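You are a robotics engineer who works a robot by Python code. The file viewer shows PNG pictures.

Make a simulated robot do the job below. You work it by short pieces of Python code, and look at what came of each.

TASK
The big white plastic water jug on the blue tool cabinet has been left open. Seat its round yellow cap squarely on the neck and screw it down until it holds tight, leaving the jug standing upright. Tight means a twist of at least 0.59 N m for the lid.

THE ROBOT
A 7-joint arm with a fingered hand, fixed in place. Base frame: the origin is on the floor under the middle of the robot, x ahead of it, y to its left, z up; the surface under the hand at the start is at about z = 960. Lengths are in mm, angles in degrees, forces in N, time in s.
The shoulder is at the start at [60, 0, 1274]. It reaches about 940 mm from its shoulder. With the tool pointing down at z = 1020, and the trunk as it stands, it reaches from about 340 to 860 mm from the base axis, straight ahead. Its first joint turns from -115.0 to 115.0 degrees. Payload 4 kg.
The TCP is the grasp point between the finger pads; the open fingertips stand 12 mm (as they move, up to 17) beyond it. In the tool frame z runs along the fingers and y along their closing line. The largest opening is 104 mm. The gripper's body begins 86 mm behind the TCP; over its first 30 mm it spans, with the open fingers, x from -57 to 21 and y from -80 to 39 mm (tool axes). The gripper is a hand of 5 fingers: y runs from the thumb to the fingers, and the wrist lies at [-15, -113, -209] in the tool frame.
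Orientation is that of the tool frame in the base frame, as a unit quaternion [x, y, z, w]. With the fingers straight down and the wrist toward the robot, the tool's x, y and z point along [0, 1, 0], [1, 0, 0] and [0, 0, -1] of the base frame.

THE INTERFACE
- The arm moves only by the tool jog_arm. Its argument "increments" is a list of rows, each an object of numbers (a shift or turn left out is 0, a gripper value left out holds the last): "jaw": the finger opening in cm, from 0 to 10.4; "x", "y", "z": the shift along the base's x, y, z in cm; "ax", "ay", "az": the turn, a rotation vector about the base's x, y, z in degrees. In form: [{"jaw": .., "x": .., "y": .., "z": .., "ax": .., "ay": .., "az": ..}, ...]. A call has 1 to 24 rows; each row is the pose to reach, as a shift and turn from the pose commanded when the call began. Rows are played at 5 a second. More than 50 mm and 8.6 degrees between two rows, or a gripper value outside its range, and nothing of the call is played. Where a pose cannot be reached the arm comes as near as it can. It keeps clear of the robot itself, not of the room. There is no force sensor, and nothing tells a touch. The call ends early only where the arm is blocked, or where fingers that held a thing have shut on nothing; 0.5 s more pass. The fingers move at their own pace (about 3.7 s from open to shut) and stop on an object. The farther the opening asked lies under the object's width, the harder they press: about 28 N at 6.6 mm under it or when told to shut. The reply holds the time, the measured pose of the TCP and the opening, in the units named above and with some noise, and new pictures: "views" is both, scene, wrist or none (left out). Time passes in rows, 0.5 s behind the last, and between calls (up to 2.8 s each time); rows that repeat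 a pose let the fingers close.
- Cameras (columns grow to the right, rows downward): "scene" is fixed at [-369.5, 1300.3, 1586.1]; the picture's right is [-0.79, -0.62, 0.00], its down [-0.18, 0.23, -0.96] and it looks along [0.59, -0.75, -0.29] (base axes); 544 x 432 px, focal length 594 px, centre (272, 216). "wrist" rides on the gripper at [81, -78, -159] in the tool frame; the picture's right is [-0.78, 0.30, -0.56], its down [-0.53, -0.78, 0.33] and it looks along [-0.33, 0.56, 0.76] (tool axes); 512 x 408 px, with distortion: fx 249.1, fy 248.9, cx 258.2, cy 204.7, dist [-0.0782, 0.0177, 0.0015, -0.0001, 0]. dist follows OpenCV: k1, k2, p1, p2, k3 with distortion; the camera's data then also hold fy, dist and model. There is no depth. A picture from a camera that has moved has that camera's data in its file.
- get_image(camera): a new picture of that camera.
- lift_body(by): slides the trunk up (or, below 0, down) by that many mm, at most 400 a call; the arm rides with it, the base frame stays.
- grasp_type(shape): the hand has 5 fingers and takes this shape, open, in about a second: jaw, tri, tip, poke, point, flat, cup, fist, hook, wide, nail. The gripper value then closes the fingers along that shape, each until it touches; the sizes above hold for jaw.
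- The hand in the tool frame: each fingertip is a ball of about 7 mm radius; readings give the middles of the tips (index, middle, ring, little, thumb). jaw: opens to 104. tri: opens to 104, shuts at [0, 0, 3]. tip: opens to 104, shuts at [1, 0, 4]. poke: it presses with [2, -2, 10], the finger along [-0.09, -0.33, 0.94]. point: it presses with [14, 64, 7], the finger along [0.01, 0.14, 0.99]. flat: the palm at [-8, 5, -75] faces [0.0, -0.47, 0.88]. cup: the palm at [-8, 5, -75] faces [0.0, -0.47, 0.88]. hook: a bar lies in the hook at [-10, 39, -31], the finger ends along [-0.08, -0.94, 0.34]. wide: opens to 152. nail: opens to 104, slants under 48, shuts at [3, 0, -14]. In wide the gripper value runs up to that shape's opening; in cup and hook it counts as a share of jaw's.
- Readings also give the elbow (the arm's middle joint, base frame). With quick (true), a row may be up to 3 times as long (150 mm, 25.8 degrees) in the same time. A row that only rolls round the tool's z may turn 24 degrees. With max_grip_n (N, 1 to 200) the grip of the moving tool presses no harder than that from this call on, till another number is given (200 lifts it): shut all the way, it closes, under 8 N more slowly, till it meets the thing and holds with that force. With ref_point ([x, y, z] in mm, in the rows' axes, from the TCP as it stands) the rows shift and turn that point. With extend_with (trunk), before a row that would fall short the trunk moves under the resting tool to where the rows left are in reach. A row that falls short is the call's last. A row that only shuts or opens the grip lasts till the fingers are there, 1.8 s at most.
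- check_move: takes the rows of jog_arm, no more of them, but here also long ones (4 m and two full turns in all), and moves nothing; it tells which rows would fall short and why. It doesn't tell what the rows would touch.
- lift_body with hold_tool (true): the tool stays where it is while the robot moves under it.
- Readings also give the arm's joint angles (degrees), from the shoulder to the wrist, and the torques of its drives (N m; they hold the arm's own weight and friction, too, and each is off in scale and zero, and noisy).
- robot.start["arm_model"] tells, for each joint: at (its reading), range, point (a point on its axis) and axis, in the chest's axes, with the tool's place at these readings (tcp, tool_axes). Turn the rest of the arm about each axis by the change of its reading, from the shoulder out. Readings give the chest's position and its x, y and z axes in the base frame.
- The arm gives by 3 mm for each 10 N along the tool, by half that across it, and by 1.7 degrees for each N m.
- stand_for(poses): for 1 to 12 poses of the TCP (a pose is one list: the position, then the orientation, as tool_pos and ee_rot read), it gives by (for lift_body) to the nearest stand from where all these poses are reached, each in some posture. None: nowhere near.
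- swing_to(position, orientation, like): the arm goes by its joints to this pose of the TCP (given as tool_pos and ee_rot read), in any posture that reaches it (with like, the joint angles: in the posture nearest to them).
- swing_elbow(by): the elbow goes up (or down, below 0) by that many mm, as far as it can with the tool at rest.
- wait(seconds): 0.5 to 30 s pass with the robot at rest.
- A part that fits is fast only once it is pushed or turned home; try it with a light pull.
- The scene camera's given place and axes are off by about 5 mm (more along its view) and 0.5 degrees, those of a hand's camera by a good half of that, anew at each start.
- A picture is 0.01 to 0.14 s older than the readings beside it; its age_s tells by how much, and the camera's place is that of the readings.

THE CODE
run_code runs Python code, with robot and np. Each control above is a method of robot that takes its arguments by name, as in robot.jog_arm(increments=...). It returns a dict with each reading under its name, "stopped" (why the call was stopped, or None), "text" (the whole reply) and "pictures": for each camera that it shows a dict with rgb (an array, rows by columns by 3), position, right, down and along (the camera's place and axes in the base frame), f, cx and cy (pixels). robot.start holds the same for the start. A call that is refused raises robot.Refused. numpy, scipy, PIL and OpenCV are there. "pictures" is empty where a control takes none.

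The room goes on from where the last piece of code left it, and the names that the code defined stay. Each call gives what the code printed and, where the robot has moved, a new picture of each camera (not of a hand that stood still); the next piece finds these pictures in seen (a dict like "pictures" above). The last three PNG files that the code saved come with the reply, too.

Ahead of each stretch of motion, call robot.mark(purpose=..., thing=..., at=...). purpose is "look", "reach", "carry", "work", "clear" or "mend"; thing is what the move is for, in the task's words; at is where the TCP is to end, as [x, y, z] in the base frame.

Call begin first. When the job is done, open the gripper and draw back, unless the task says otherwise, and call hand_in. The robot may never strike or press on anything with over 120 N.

Request:
begin()

```text
The code runs in /workdir/runs/start0.
time_s: 0.0
tool_pos: [347.5, 333.4, 1446.4]
ee_rot: [0.707, 0.707, 0.0, 0.0]
grip_width: 103.7
shape: jaw
fingertips: [[5.9, 57.3, 3.7], [-11.3, 59.2, 3.7], [-27.9, 58.1, 0.1], [-42.5, 57.1, -19.3], [0.0, -58.8, 1.8]]
joint angles: [-41.6, 2.0, 20.4, 82.9, -33.6, 77.9, 64.0]
joint torques: [-0.72, -8.32, 1.08, -4.96, -1.08, -0.31, 0.15]
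elbow: [70.7, 7.4, 1623.6]
trunk travel left (down, up): [-854.0, 136.0]
chest position: [2.0, 1.9, 1275.0]
chest axes: [[1.0, -0.0002, -0.0005], [0.0002, 1.0, -0.0014], [0.0005, 0.0014, 1.0]]
at 0 s; pictures: scene, wrist
```

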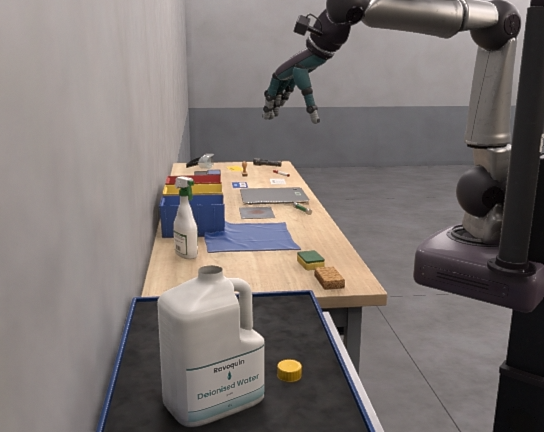

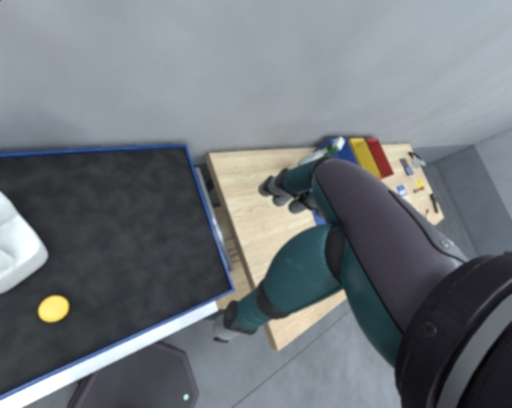

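```python
import json
from PIL import Image
s=robot.start
for k,v in s.items():
    if k!='pictures': print(k, v)
for c,p in s['pictures'].items():
    print(c,{k:v for k,v in p.items() if k!='rgb'})
sc=s['pictures']['scene'];wr=s['pictures']['wrist']
Image.fromarray(sc['rgb']).crop((130,240,350,432)).resize((1100,960),Image.LANCZOS).save('a.png')
Image.fromarray(wr['rgb']).crop((0,130,256,408)).resize((1024,1112),Image.LANCZOS).save('b.png')
```

```text
stopped None
text time_s: 0.0
tool_pos: [347.5, 333.4, 1446.4]
ee_rot: [0.707, 0.707, 0.0, 0.0]
grip_width: 103.7
shape: jaw
fingertips: [[5.9, 57.3, 3.7], [-11.3, 59.2, 3.7], [-27.9, 58.1, 0.1], [-42.5, 57.1, -19.3], [0.0, -58.8, 1.8]]
joint angles: [-41.6, 2.0, 20.4, 82.9, -33.6, 77.9, 64.0]
joint torques: [-0.72, -8.32, 1.08, -4.96, -1.08, -0.31, 0.15]
elbow: [70.7, 7.4, 1623.6]
trunk travel left (down, up): [-854.0, 136.0]
chest position: [2.0, 1.9, 1275.0]
chest axes: [[1.0, -0.0002, -0.0005], [0.0002, 1.0, -0.0014], [0.0005, 0.0014, 1.0]]
time_s 0.0
tool_pos [347.5, 333.4, 1446.4]
ee_rot [0.707, 0.707, 0.0, 0.0]
grip_width 103.7
shape jaw
fingertips [[5.9, 57.3, 3.7], [-11.3, 59.2, 3.7], [-27.9, 58.1, 0.1], [-42.5, 57.1, -19.3], [0.0, -58.8, 1.8]]
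joint angles [-41.6, 2.0, 20.4, 82.9, -33.6, 77.9, 64.0]
joint torques [-0.72, -8.32, 1.08, -4.96, -1.08, -0.31, 0.15]
elbow [70.7, 7.4, 1623.6]
trunk travel left (down, up) [-854.0, 136.0]
chest position [2.0, 1.9, 1275.0]
chest axes [[1.0, -0.0002, -0.0005], [0.0002, 1.0, -0.0014], [0.0005, 0.0014, 1.0]]
arm_model {'at': [-41.64, 2.0, 20.37, 82.93, -33.59, 77.89, 64.01], 'range': [[-112.0, 112.0], [-18.0, 155.0], [-147.0, 147.0], [2.0, 152.0], [-164.0, 164.0], [-115.0, 115.0], [-172.0, 172.0]], 'point': [[59.4, -1.6, -99.9], [59.4, -1.8, 0.1], [62.1, 0.5, 105.1], [68.3, 5.8, 349.9], [120.8, 104.2, 360.2], [232.3, 313.3, 382.1], [274.5, 313.4, 326.3]], 'axis': [[0.0005, 0.0014, -1.0], [-0.6644, 0.7474, 0.0007], [0.0255, 0.0217, 0.9994], [-0.8828, 0.4696, 0.0123], [0.4686, 0.8786, 0.092], [-0.7175, 0.4393, -0.5405], [0.6022, 0.0012, -0.7984]], 'slides': [False, False, False, False, False, False, False], 'tcp': [345.9, 328.7, 173.0], 'tool_axes': [[0.0003, 1.0, 0.0017], [1.0, -0.0003, 0.0004], [0.0004, 0.0017, -1.0]]}
scene {'position': array([-369.5, 1300.3, 1586.1]), 'right': array([-0.7871, -0.6169,  0.    ]), 'down': array([-0.1777,  0.2267, -0.9576]), 'along': array([ 0.5907, -0.7537, -0.288 ]), 'f': 593.5, 'cx': 272.0, 'cy': 216.0, 'age_s': 0.018}
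wrist {'position': array([ 269.7,  414.6, 1604.1]), 'right': array([ 0.295 , -0.7762,  0.5572]), 'down': array([-0.777 , -0.5343, -0.333 ]), 'along': array([ 0.5562, -0.3347, -0.7607]), 'f': 249.1, 'cx': 258.2, 'cy': 204.7, 'fy': 248.9, 'dist': array([-0.0782,  0.0177,  0.0015, -0.0001,  0.    ]), 'model': 'radial', 'age_s': 0.04}
at 0 s; pictures: a.png, b.png
```

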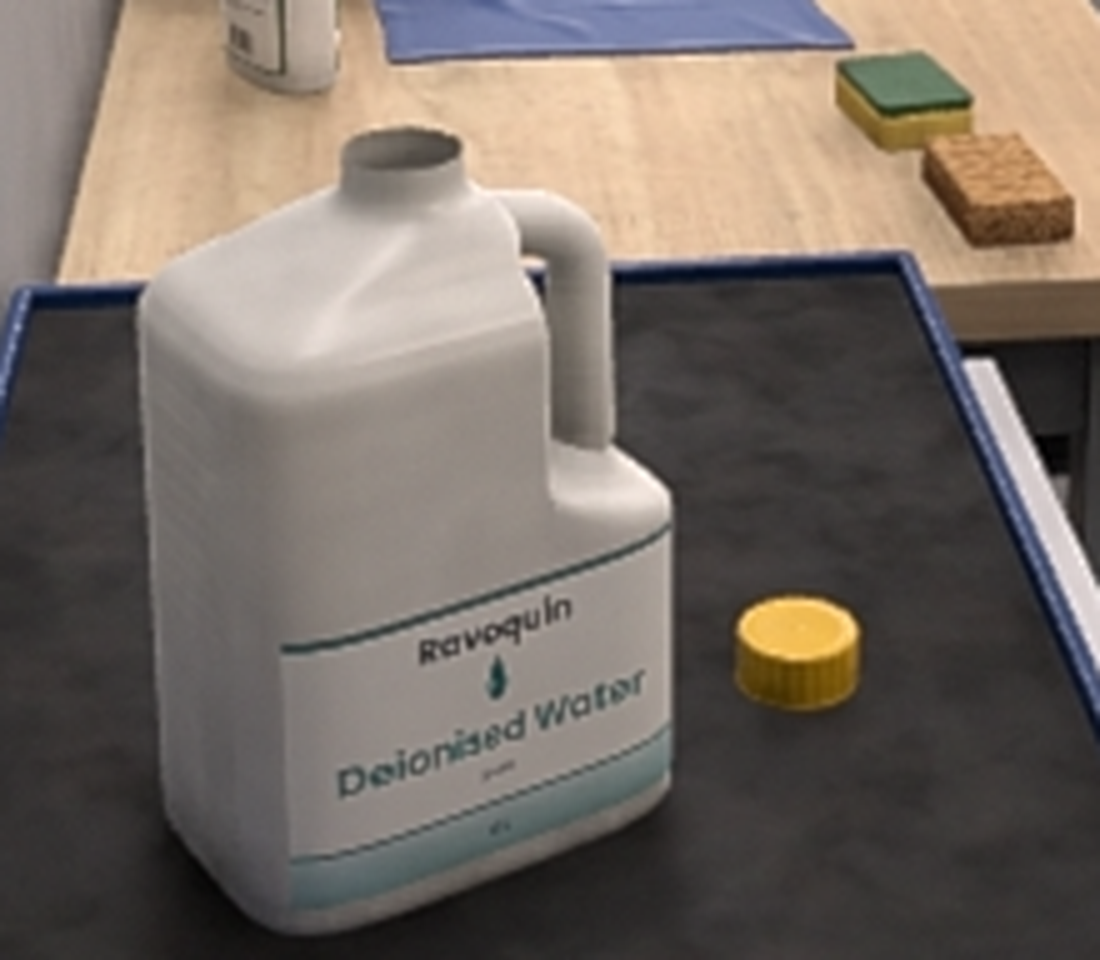

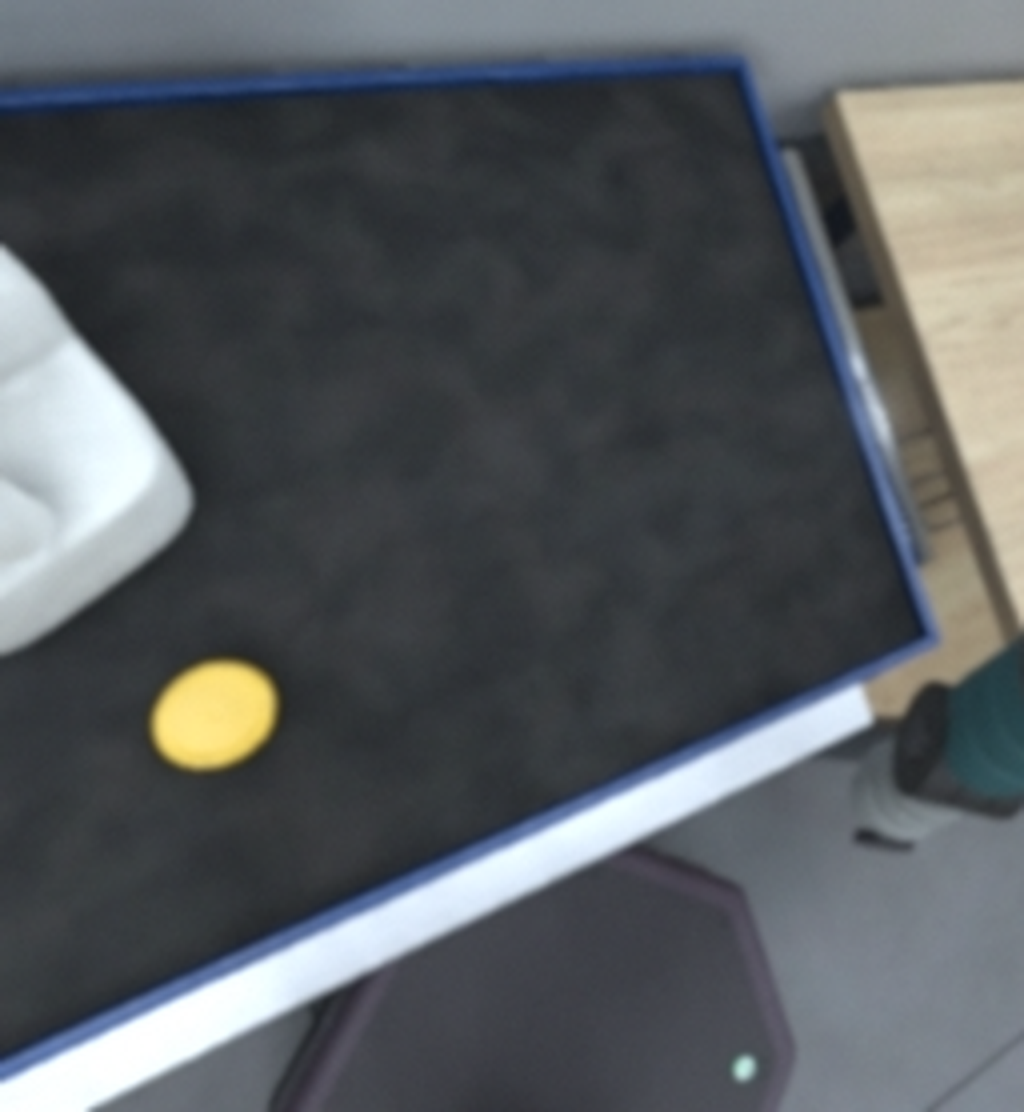

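```python
import cv2
from scipy.spatial.transform import Rotation as Rot
from scipy.optimize import least_squares
def ray(p,u,v):
    if 'dist' in p:
        K=np.array([[p['f'],0,p['cx']],[0,p['fy'],p['cy']],[0,0,1]])
        x,y=cv2.undistortPointsIter(np.array([[[u,v]]],float),K,np.array(p['dist']),None,None,(3,50,1e-9))[0,0]
    else:
        x,y=(u-p['cx'])/p['f'],(v-p['cy'])/p['f']
    d=x*p['right']+y*p['down']+p['along']
    return np.array(p['position']),d/np.linalg.norm(d)
def proj(p,P):
    P=np.atleast_2d(P)-p['position']
    x=P@p['right']/(P@p['along']);y=P@p['down']/(P@p['along'])
    if 'dist' in p:
        k1,k2,p1,p2,k3=p['dist'];r2=x*x+y*y;g=1+k1*r2+k2*r2*r2+k3*r2**3
        x,y=x*g+2*p1*x*y+p2*(r2+2*x*x),y*g+p1*(r2+2*y*y)+2*p2*x*y
    return np.c_[p['cx']+p['f']*x,p['cy']+p.get('fy',p['f'])*y]
def atz(p,u,v,z):
    o,d=ray(p,u,v);return o+d*(z-o[2])/d[2]
def tri(*rs):
    A=sum(np.eye(3)-np.outer(d,d) for o,d in rs);b=sum((np.eye(3)-np.outer(d,d))@o for o,d in rs)
    X=np.linalg.solve(A,b);return X,[np.linalg.norm(np.cross(X-o,d)) for o,d in rs]
def crop(p,box,k,name):
    Image.fromarray(p['rgb']).crop(box).resize(((box[2]-box[0])*k,(box[3]-box[1])*k),Image.BICUBIC).save(name)
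np.set_printoptions(precision=2,suppress=True)
S=lambda a,b:(130+a/5-.5,240+b/5-.5)
W=lambda a,b:(a/4-.5,130+b/4-.5)
print('cap',tri(ray(sc,*S(797,627)),ray(wr,*W(214,714))))
print('c1',tri(ray(sc,*S(908,257)),ray(wr,*W(935,638))))
print('c2',tri(ray(sc,*S(20,290)),ray(wr,*W(744,62))))
for z in (950,960,970):
    print(z,'capbottom',atz(sc,*S(797,680),z),'jug',atz(sc,*S(285,940),z),atz(sc,*S(678,808),z),atz(sc,*S(160,825),z))
for z in (1200,1220,1240,1260,1280): print(z,atz(sc,*S(402,148),z))
crop(sc,(185,255,245,300),16,'a.png');crop(sc,(265,350,315,390),16,'b.png')
```

```text
cap (array([247.98, 462.85, 965.68]), [np.float64(2.875644200518286), np.float64(2.875644200518141)])
c1 (array([449.79,  98.18, 941.78]), [np.float64(7.1030536915974185), np.float64(7.103053691597535)])
c2 (array([767.17, 429.96, 956.34]), [np.float64(6.514294140898413), np.float64(6.514294140898574)])
950 capbottom [237.65 471.75 950.  ] jug [278.24 709.9  950.  ] [220.82 567.51 950.  ] [361.85 691.38 950.  ]
960 capbottom [228.11 484.78 960.  ] jug [268.06 719.18 960.  ] [211.54 579.03 960.  ] [350.35 700.95 960.  ]
970 capbottom [218.56 497.8  970.  ] jug [257.87 728.46 970.  ] [202.26 590.55 970.  ] [338.85 710.52 970.  ]
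1200 [ 309.51  609.19 1200.  ]
1220 [ 274.34  644.99 1220.  ]
1240 [ 239.16  680.79 1240.  ]
1260 [ 203.99  716.59 1260.  ]
1280 [ 168.82  752.39 1280.  ]
at 0 s; pictures: a.png, b.png
```

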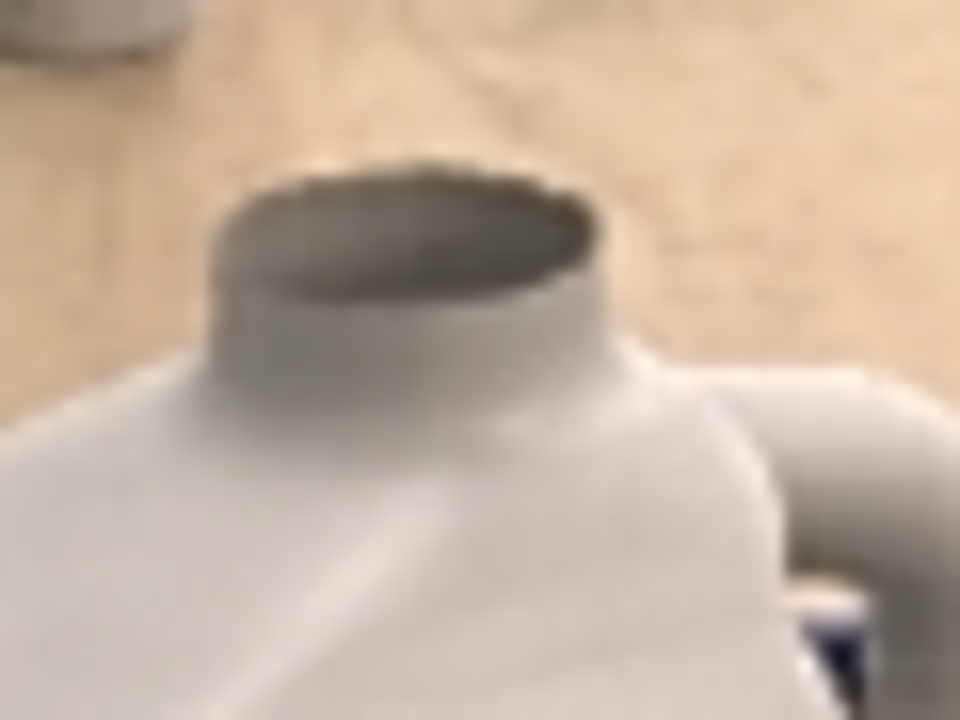

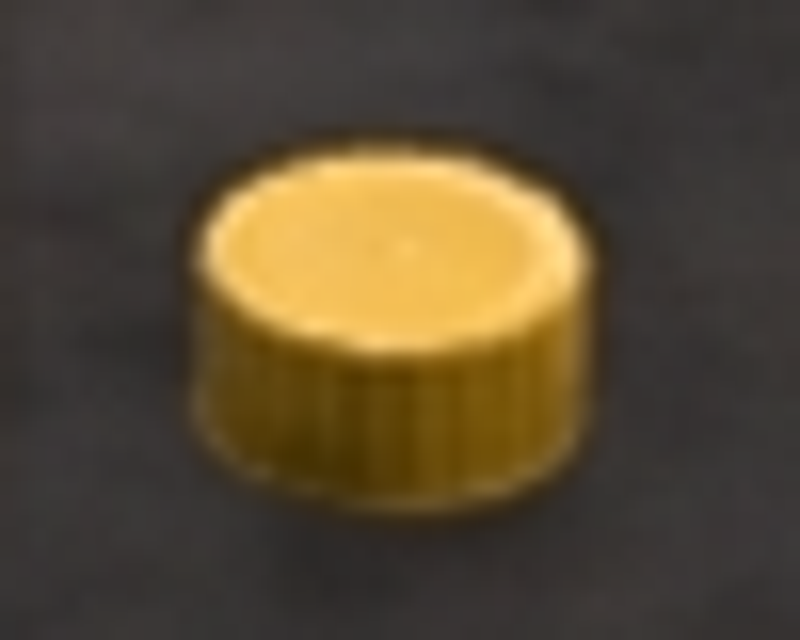

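```python
def Rpsi(psi):
    return Rot.from_euler('z',psi,degrees=True)*Rot.from_matrix(np.array([[0,1,0],[1,0,0],[0,0,-1.]]))
for psi in range(-40,200,20):
    r=robot.stand_for(poses=[[275,645,1225]+list(Rpsi(psi).as_quat())])
    print(psi,r['text'][:200].replace('\n',' | '))
P0=np.array(s['tool_pos'])
def row(P,psi,P0=P0,psi0=0):
    d=(np.array(P)-P0)/10
    return dict(x=float(d[0]),y=float(d[1]),z=float(d[2]),az=float(psi-psi0))
rows=[row([258,445,1270],45),row([248,463,968],45),row([240,450,1270],90),row([275,645,1260],140),row([275,645,1225],140)]+[row([275,645,1225],p) for p in (120,90,60,30,10,0,-10,-20,-30)]
print(robot.check_move(increments=rows)['text'])
```

```text
-40 by: None
-20 by: None
0 by: 100.0
20 by: 100.0
40 by: 100.0
60 by: 100.0
80 by: 100.0
100 by: 100.0
120 by: 100.0
140 by: 100.0
160 by: None
180 by: None
would fall short: row 14 (row 14: joint 4 at its end (1 is at the shoulder); short by 2.0 mm and 5.0 degrees; the last pose is in reach with the trunk moved by 100.0 mm; with extend_with the robot looks for a place from which the rows are in reach)
fingertips at the last pose, as now bent (base frame): [[327.0, 619.0, 1222.0], [320.0, 604.0, 1221.0], [311.0, 589.0, 1225.0], [302.0, 577.0, 1244.0], [223.0, 672.0, 1223.0]]
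at 0 s; pictures: scene, wrist
```

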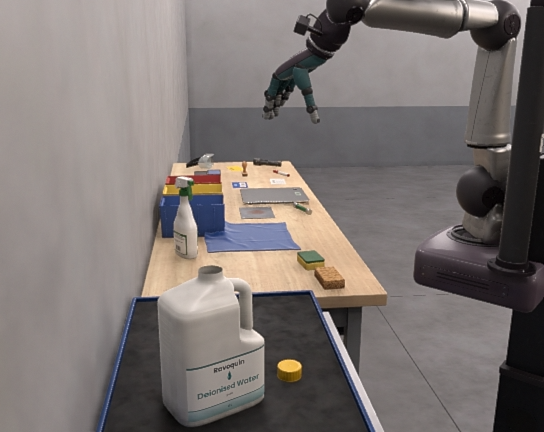

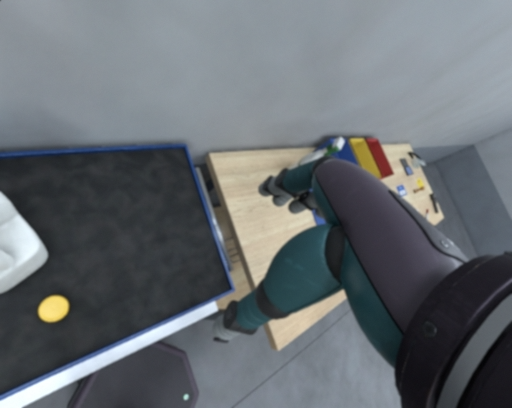

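```python
LOG=[]
def snap(n=4,cams=('scene','wrist')):
    out={}
    for c in cams:
        rs=[robot.get_image(camera=c) for _ in range(n)]
        ps=[r['pictures'][c] for r in rs]
        p=dict(ps[-1]);p['rgb']=np.mean([q['rgb'] for q in ps],0).round().astype(np.uint8)
        for k in ('position','right','down','along'): p[k]=np.mean([q[k] for q in ps],0)
        out[c]=p;out['r']=rs[-1]
    LOG.append(out);return out
v0=snap()
print(v0['r']['text'])
cmdP=np.array(s['tool_pos'],float);cmdpsi=0.;cmdjaw=104.
def play(path,**kw):
    # path: list of (P,psi,jaw mm or None)
    global cmdP,cmdpsi,cmdjaw
    rows=[]
    for P,psi,j in path:
        r_=row(P,psi,cmdP,cmdpsi)
        if j is not None: r_['jaw']=float(j/10)
        rows.append(r_)
    r=robot.jog_arm(increments=rows,**kw)
    cmdP=np.array(path[-1][0],float);cmdpsi=path[-1][1]
    for _,_,j in path:
        if j is not None: cmdjaw=j
    print(r['text']);print('stopped',r['stopped'],'cmd',cmdP,cmdpsi,'psi',psi_of(r))
    return r
def psi_of(r):
    M=Rot.from_quat(r['ee_rot']).as_matrix();return np.degrees(np.arctan2(M[1,1],M[0,1]))
def ease(n):
    t=np.arange(1,n+1)/n;return 0.5*t+0.5*(3*t*t-2*t**3)
def line(P,psi,n,jaw=None):
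    return [(cmdP+(np.array(P)-cmdP)*t,cmdpsi+(psi-cmdpsi)*t,jaw) for t in ease(n)]
robot.mark(purpose='reach',thing='yellow cap',at=[248,463,966])
r=robot.grasp_type(shape='tri');print(r['text'])
r=play(line([252,450,1250],45,9,jaw=76))
v1=snap();v1['r']=r
```

```text
taken
time_s: 0.9
tool_pos: [347.1, 333.8, 1446.3]
ee_rot: [0.707, 0.707, -0.001, -0.001]
grip_width: 101.8
shape: tri
fingertips: [[7.8, 58.0, 3.4], [-8.6, 58.8, 4.2], [-25.1, -7.9, -49.5], [-36.2, -9.5, -55.9], [0.0, -58.8, 1.8]]
joint angles: [-41.7, 2.1, 20.4, 82.9, -33.6, 78.0, 64.1]
joint torques: [-1.02, -8.73, 1.37, -4.84, -1.14, -0.32, 0.18]
elbow: [70.7, 7.4, 1623.6]
trunk travel left (down, up): [-854.0, 136.0]
chest position: [2.0, 1.9, 1275.0]
chest axes: [[1.0, 0.0, -0.0004], [0.0, 1.0, -0.0014], [0.0004, 0.0014, 1.0]]
time_s: 4.0
tool_pos: [251.3, 447.8, 1250.7]
ee_rot: [0.383, 0.924, 0.0, -0.001]
grip_width: 74.8
shape: tri
fingertips: [[7.8, 45.2, 4.1], [-9.5, 45.2, 4.4], [-25.5, -7.0, -54.1], [-35.3, -8.3, -61.5], [0.0, -45.9, 3.3]]
joint angles: [-47.1, 11.4, 27.0, 106.7, -38.4, 34.8, 53.6]
joint torques: [-0.3, -10.88, 1.85, -4.43, -0.42, -0.48, 0.11]
elbow: [108.0, 50.3, 1617.4]
joints allow a turn about the tool's z of: [140.0, -170.0]
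trunk travel left (down, up): [-854.0, 136.0]
chest position: [1.9, 2.2, 1275.0]
chest axes: [[1.0, 0.0, -0.0004], [0.0, 1.0, -0.0016], [0.0004, 0.0016, 1.0]]
stopped None cmd [ 252.  450. 1250.] 45.0 psi 44.97181521768434
at 4 s; pictures: scene, wrist
```

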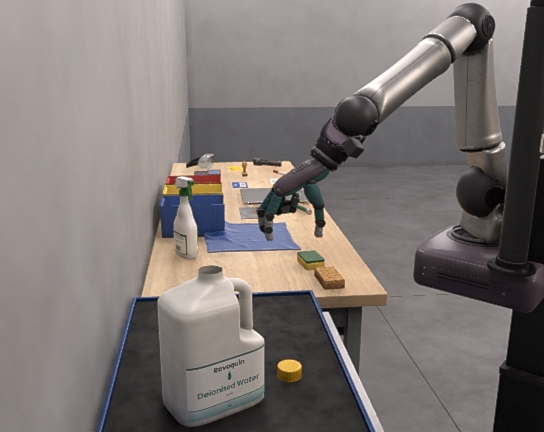

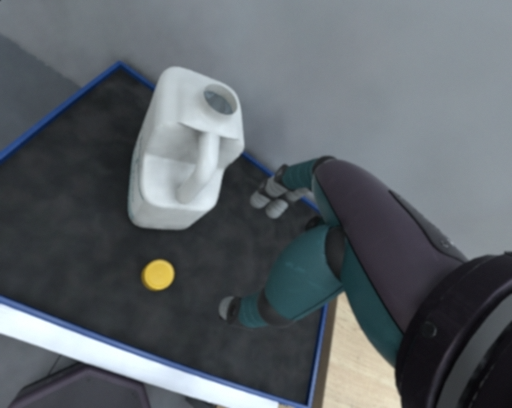

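```python
crop(v1['wrist'],(190,70,250,130),16,'a.png');crop(v1['wrist'],(130,245,190,305),16,'b.png');crop(v1['scene'],(245,180,345,250),10,'c.png')
print({k:v for k,v in v1['wrist'].items() if k!='rgb'})
```

```text
{'position': array([ 138.7,  449.7, 1409.7]), 'right': array([ 0.76, -0.34,  0.55]), 'down': array([-0.17, -0.93, -0.33]), 'along': array([ 0.63,  0.16, -0.76]), 'f': 249.1, 'cx': 258.2, 'cy': 204.7, 'fy': 248.9, 'dist': array([-0.08,  0.02,  0.  , -0.  ,  0.  ]), 'model': 'radial', 'age_s': 0.044}
at 4 s; pictures: a.png, b.png, c.png
```

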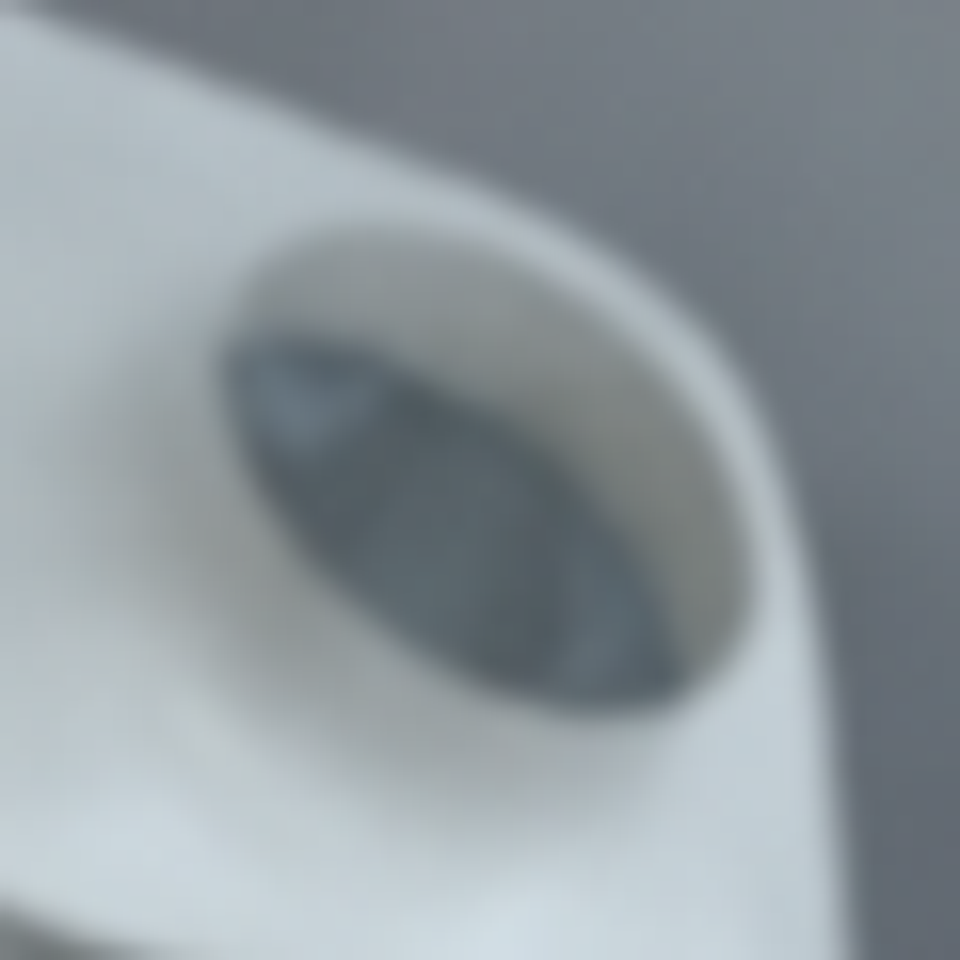

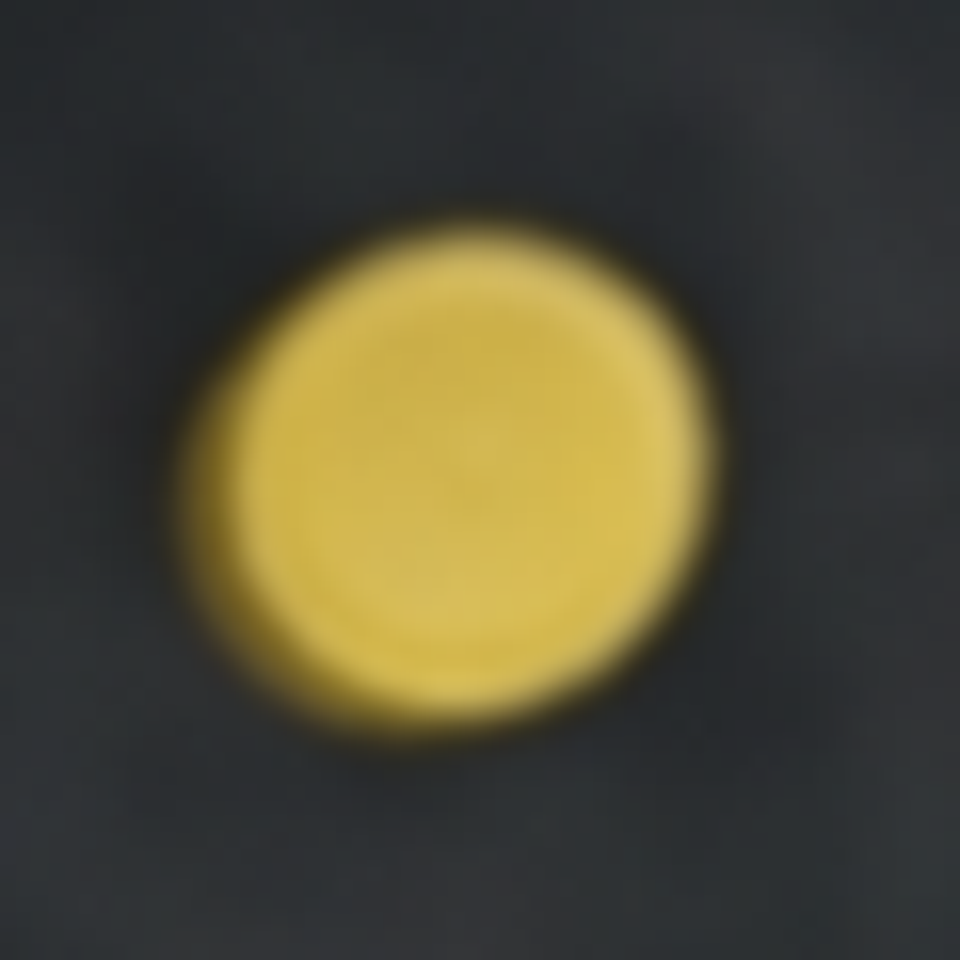

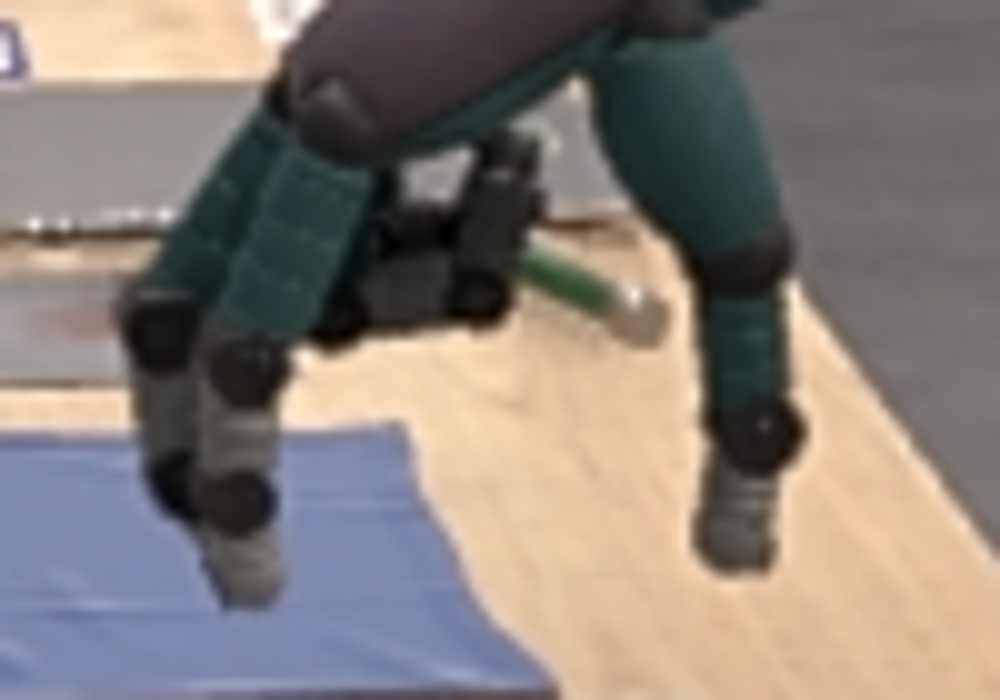

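```python
def C(x0,y0,k,a,b): return (x0+a/k-.5,y0+b/k-.5)
capw1=C(130,245,16,474,471);capw0=W(214,714);caps=C(265,350,16,394,251)
neckw1=C(190,70,16,487,470);necks=C(185,255,16,406,237)
print('cap w0w1',tri(ray(v0['wrist'],*capw0),ray(v1['wrist'],*capw1)))
print('cap s w1',tri(ray(sc,*caps),ray(v1['wrist'],*capw1)))
for z in (960,970,980,990): print(z,atz(v0['wrist'],*capw0,z),atz(v1['wrist'],*capw1,z),atz(sc,*caps,z))
print('neck',tri(ray(sc,*necks),ray(v1['wrist'],*neckw1)))
def tips(r): return np.array(r['tool_pos'])+Rot.from_quat(r['ee_rot']).apply(r['fingertips'])
from PIL import ImageDraw
def over(p,box,k,name,pts=(),curves=()):
    im=Image.fromarray(p['rgb']).crop(box).resize(((box[2]-box[0])*k,(box[3]-box[1])*k),Image.BICUBIC);d=ImageDraw.Draw(im)
    f=lambda P:(proj(p,P)+.5-box[:2])*k
    for P in pts:
        u,v=f(P)[0];d.ellipse([u-3,v-3,u+3,v+3],fill='red')
    for c in curves:
        for u,v in f(c): d.ellipse([u-1.5,v-1.5,u+1.5,v+1.5],fill='red')
    im.save(name)
def ball(p,P,r=7):
    d=P-p['position'];d/=np.linalg.norm(d);a=np.cross(d,[0,0,1]);a/=np.linalg.norm(a);b=np.cross(d,a)
    t=np.linspace(0,2*np.pi,30);return P+r*(np.outer(np.cos(t),a)+np.outer(np.sin(t),b))
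T=tips(v1['r'])[[0,1,4]]
over(v1['scene'],(245,180,345,250),10,'a.png',T,[ball(v1['scene'],t) for t in T])
over(v1['wrist'],(200,160,320,340),6,'b.png',T,[ball(v1['wrist'],t) for t in T])
T=tips(s)
over(v0['scene'],(245,70,345,140),10,'c.png',T,[ball(v0['scene'],t) for t in T])
```

```text
cap w0w1 (array([250.16, 464.37, 962.44]), [np.float64(0.40861747371717594), np.float64(0.4086174737173847)])
cap s w1 (array([246.92, 462.7 , 966.04]), [np.float64(2.4730759210265307), np.float64(2.473075921026553)])
960 [250.15 464.97 960.  ] [250.69 464.05 960.  ] [250.22 454.17 960.  ]
970 [250.45 464.19 970.  ] [248.2  463.73 970.  ] [240.32 467.69 970.  ]
980 [250.76 463.4  980.  ] [245.71 463.41 980.  ] [230.42 481.2  980.  ]
990 [251.06 462.62 990.  ] [243.22 463.09 990.  ] [220.52 494.71 990.  ]
neck (array([ 300.18,  621.7 , 1208.58]), [np.float64(3.3181752144520615), np.float64(3.318175214451847)])
at 4 s; pictures: a.png, b.png, c.png
```

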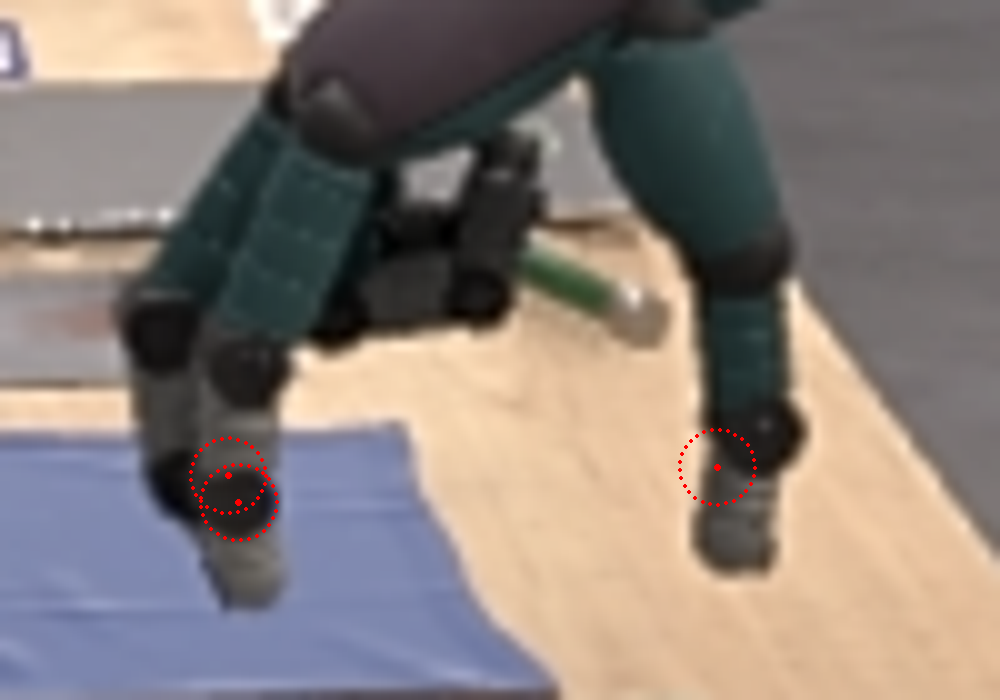

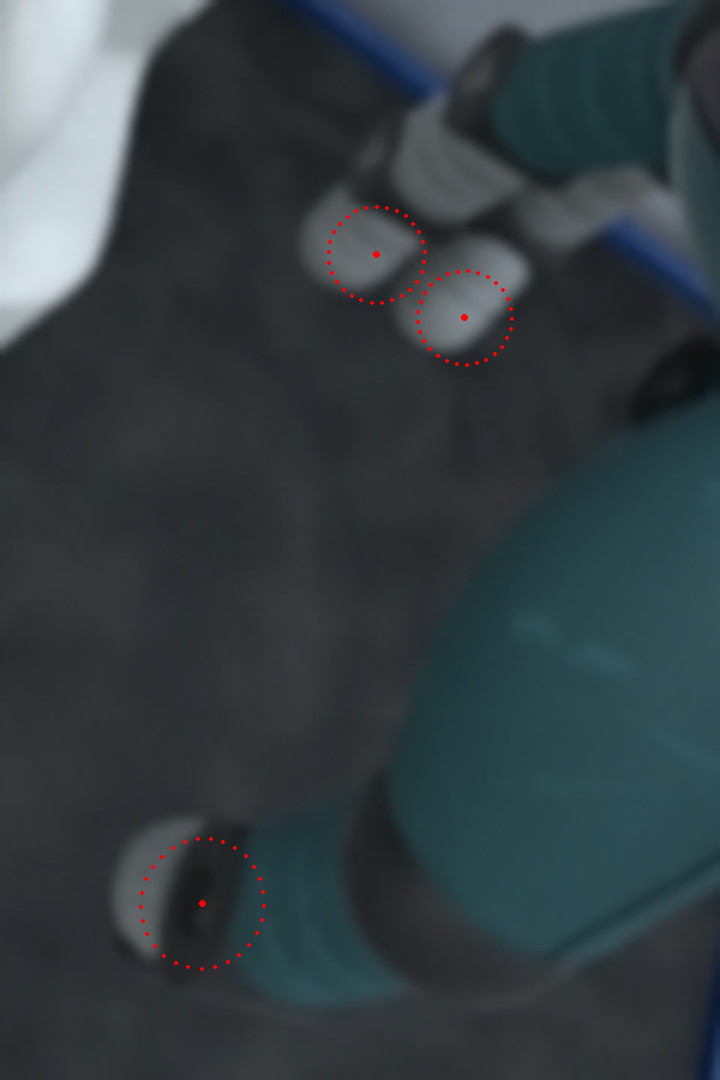

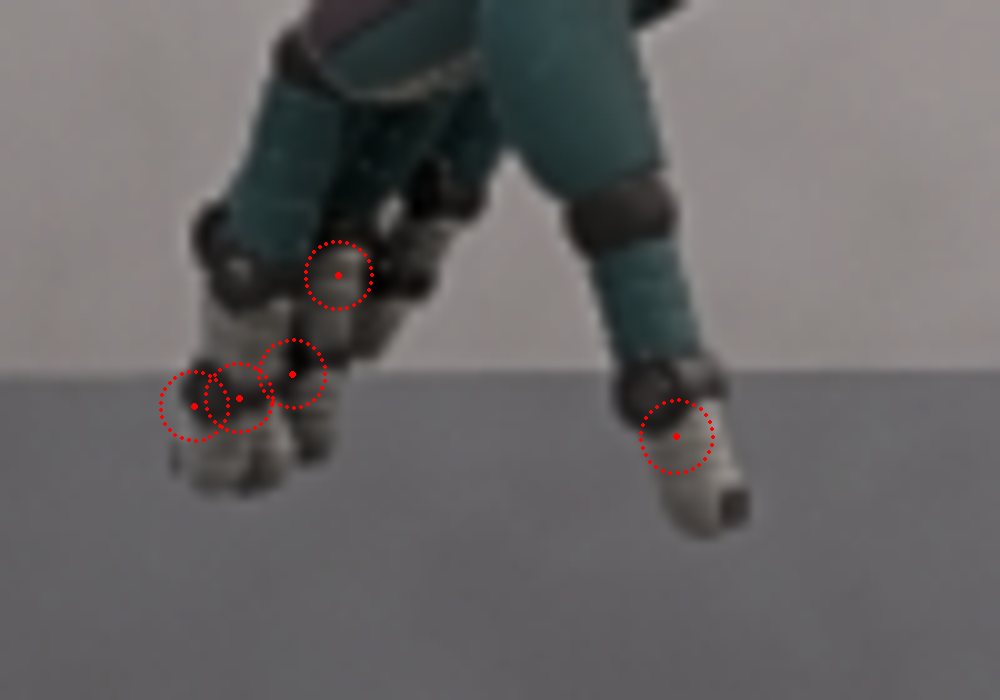

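```python
def corr(p,x):
    M=np.array([p['right'],p['down'],p['along']]).T
    u,_,vt=np.linalg.svd(M);M=u@vt
    q=dict(p);q['position']=p['position']+M@x[:3]
    M2=M@Rot.from_rotvec(np.radians(x[3:6])).as_matrix()
    q['right'],q['down'],q['along']=M2.T;return q
v0['r']=s
crop(v1['wrist'],(100,45,140,85),16,'a.png');crop(v1['wrist'],(285,368,325,408),16,'b.png')
im=Image.new('RGB',(1280,1280))
for i,(p,b) in enumerate([(v0['wrist'],(165,125,205,165)),(v0['wrist'],(212,270,252,310)),(v0['scene'],(115,280,155,320)),(v0['scene'],(290,272,330,312))]):
    im.paste(Image.fromarray(p['rgb']).crop(b).resize((640,640),Image.BICUBIC),(640*(i%2),640*(i//2)))
im.save('c.png')
```

```text
at 4 s; pictures: a.png, b.png, c.png
```

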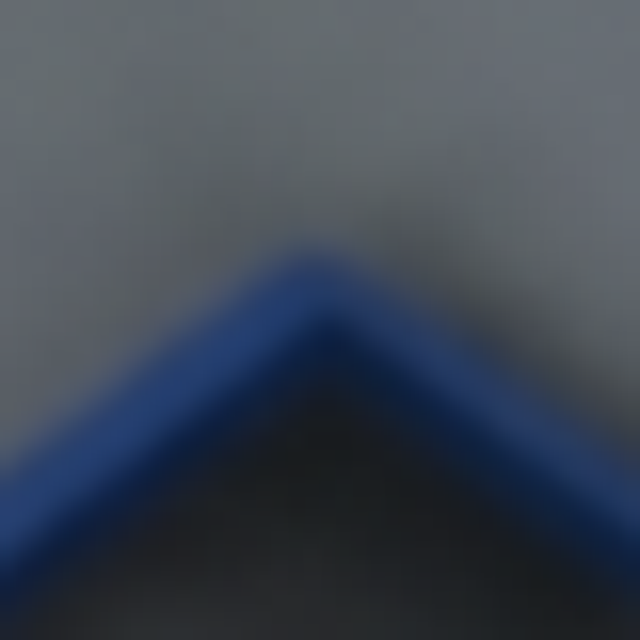

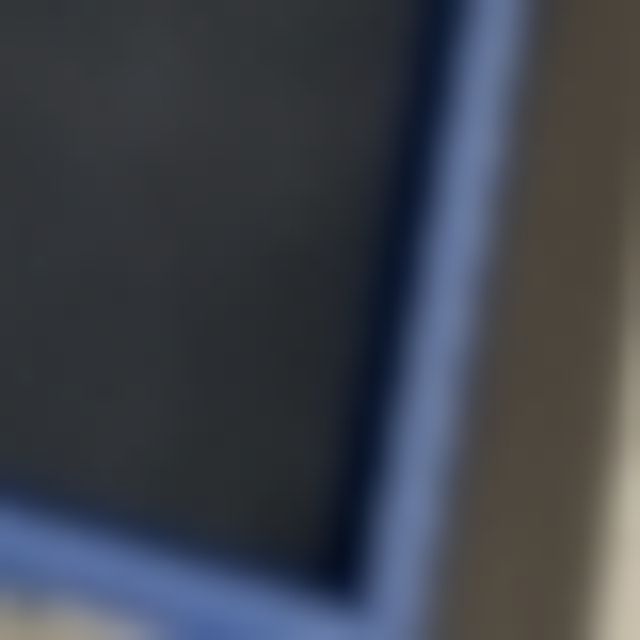

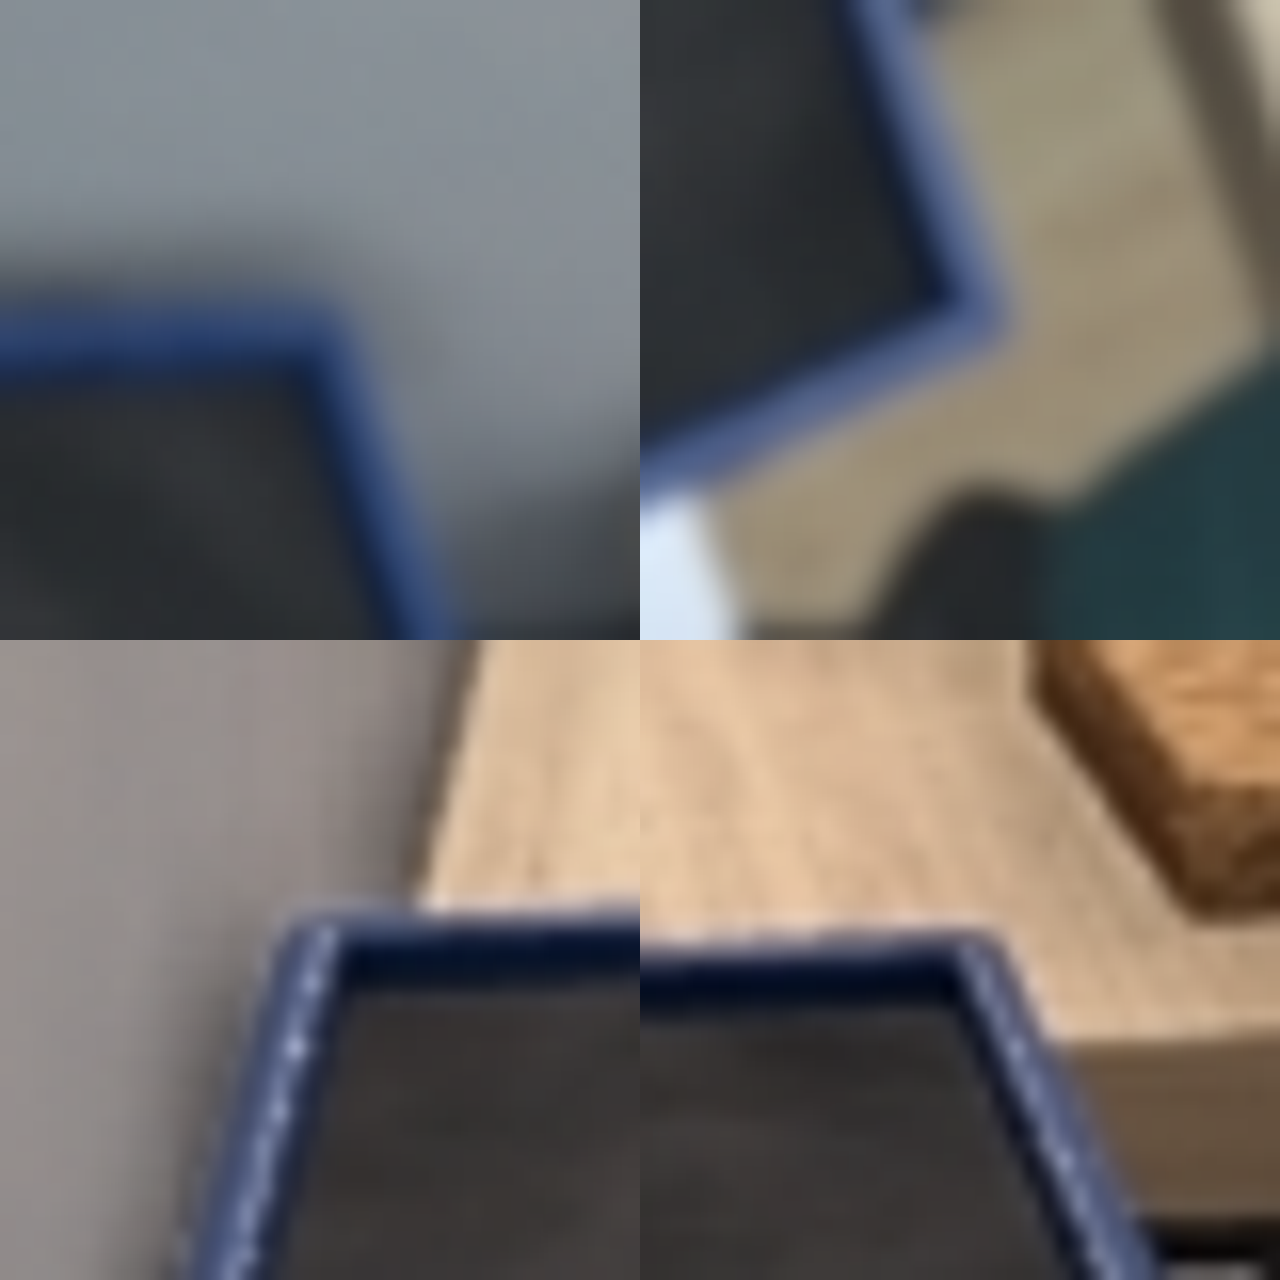

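```python
obs=[('cap','s',sc,caps,.4),('cap','w',v0['wrist'],capw0,.5),('cap','w',v1['wrist'],capw1,.5),
('neck','s',sc,necks,.4),('neck','w',v1['wrist'],(neckw1[0]+.2,neckw1[1]-.4),.6),
('c2','w',v0['wrist'],C(165,125,16,325,325),.7),('c2','s',sc,C(115,280,16,315,930-640),.7),
('c1','w',v0['wrist'],C(212,270,16,985-640,325),.7),('c1','s',sc,C(290,272,16,980-640,945-640),.7),('c1','w',v1['wrist'],C(285,368,16,385,655),1.),
('c3','w',v1['wrist'],C(100,45,16,320,280),.7)]
T1=tips(v1['r']);T0=tips(s)
known=[(T1[0],'s',sc,C(245,180,10,249,570),.7),(T1[4],'s',sc,C(245,180,10,736,537),.7),(T0[4],'s',sc,C(245,70,10,706,503),.7),(T0[0],'s',sc,C(245,70,10,208,461),.8),
(T1[0],'w',v1['wrist'],C(200,160,6,349,244),1.5),(T1[1],'w',v1['wrist'],C(200,160,6,446,305),1.5),(T1[4],'w',v1['wrist'],C(200,160,6,175,888),1.5)]
init=dict(cap=[250,464,965],neck=[300,622,1210],c1=[450,98,950],c2=[767,430,956],c3=[250,950,956])
def ba():
    global xs,xw,PT
    names=list(init)
    def res(x):
        cam={'s':x[:6],'w':x[6:12]};P=dict(zip(names,x[12:].reshape(-1,3)))
        R=[x[:6]/[5,5,9,.5,.5,.5],x[6:12]/[2.5,2.5,4,.3,.3,.3]]
        for n,c,p,uv,sg in obs: R.append((proj(corr(p,cam[c]),P[n])[0]-uv)/sg)
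        for X,c,p,uv,sg in known: R.append((proj(corr(p,cam[c]),X)[0]-uv)/sg)
        R.append([P['c1'][2]-P['c2'][2],P['c1'][2]-P['c3'][2]])
        return np.concatenate(R)
    o=least_squares(res,np.r_[np.zeros(12),np.array([init[n] for n in names],float).ravel()])
    sd=np.sqrt(np.diag(np.linalg.inv(o.jac.T@o.jac)))
    xs,xw=o.x[:6],o.x[6:12];PT=dict(zip(names,o.x[12:].reshape(-1,3)))
    print(xs,xw,sd[:12]);print(o.fun)
    for i,n in enumerate(names): print(n,PT[n],sd[12+3*i:15+3*i])
ba()
def circ(c,r,n=60):
    t=np.linspace(0,2*np.pi,n,endpoint=False);return np.array(c)+r*np.c_[np.cos(t),np.sin(t),0*t]
over(corr(v1['scene'],xs),(265,350,315,390),16,'a.png',[],[circ(PT['cap'],24.5),circ(PT['cap']-[0,0,23],24.5)])
over(corr(v1['wrist'],xw),(130,245,190,305),16,'b.png',[],[circ(PT['cap'],24.5),circ(PT['cap']-[0,0,23],24.5)])
over(corr(v1['wrist'],xw),(190,70,250,130),16,'c.png',[],[circ(PT['neck'],20.5),circ(PT['neck']-[0,0,18],20.5)])
```

```text
[ 2.44 -1.44  5.68  0.55 -0.27 -0.36] [ 2.97  0.42 -0.42 -0.38  0.13  0.01] [3.7  3.85 5.04 0.2  0.19 0.17 0.95 0.99 1.72 0.18 0.2  0.17]
[ 0.49 -0.29  0.63  1.1  -0.54 -0.73  1.19  0.17 -0.1  -1.25  0.42  0.04
  0.09  0.17 -0.28  0.27  0.54  0.01  0.18  0.22  0.23 -0.16  0.08  0.3
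 -0.23  0.08  0.26  0.22 -0.51 -0.53 -0.68  0.06 -0.    0.    0.46 -0.33
 -0.34 -0.25 -0.87 -0.43  1.09  0.71  0.44 -0.21 -0.49  0.01 -0.05 -0.13
 -0.09  0.  ]
cap [248.53 459.12 979.67] [1.28 1.07 2.2 ]
neck [ 302.87  617.   1215.32] [1.33 1.27 1.2 ]
c1 [442.76 107.46 968.46] [2.54 3.21 3.41]
c2 [761.24 427.46 968.55] [4.53 2.75 3.4 ]
c3 [283.93 901.56 968.46] [3.04 4.94 3.55]
at 4 s; pictures: a.png, b.png, c.png
```

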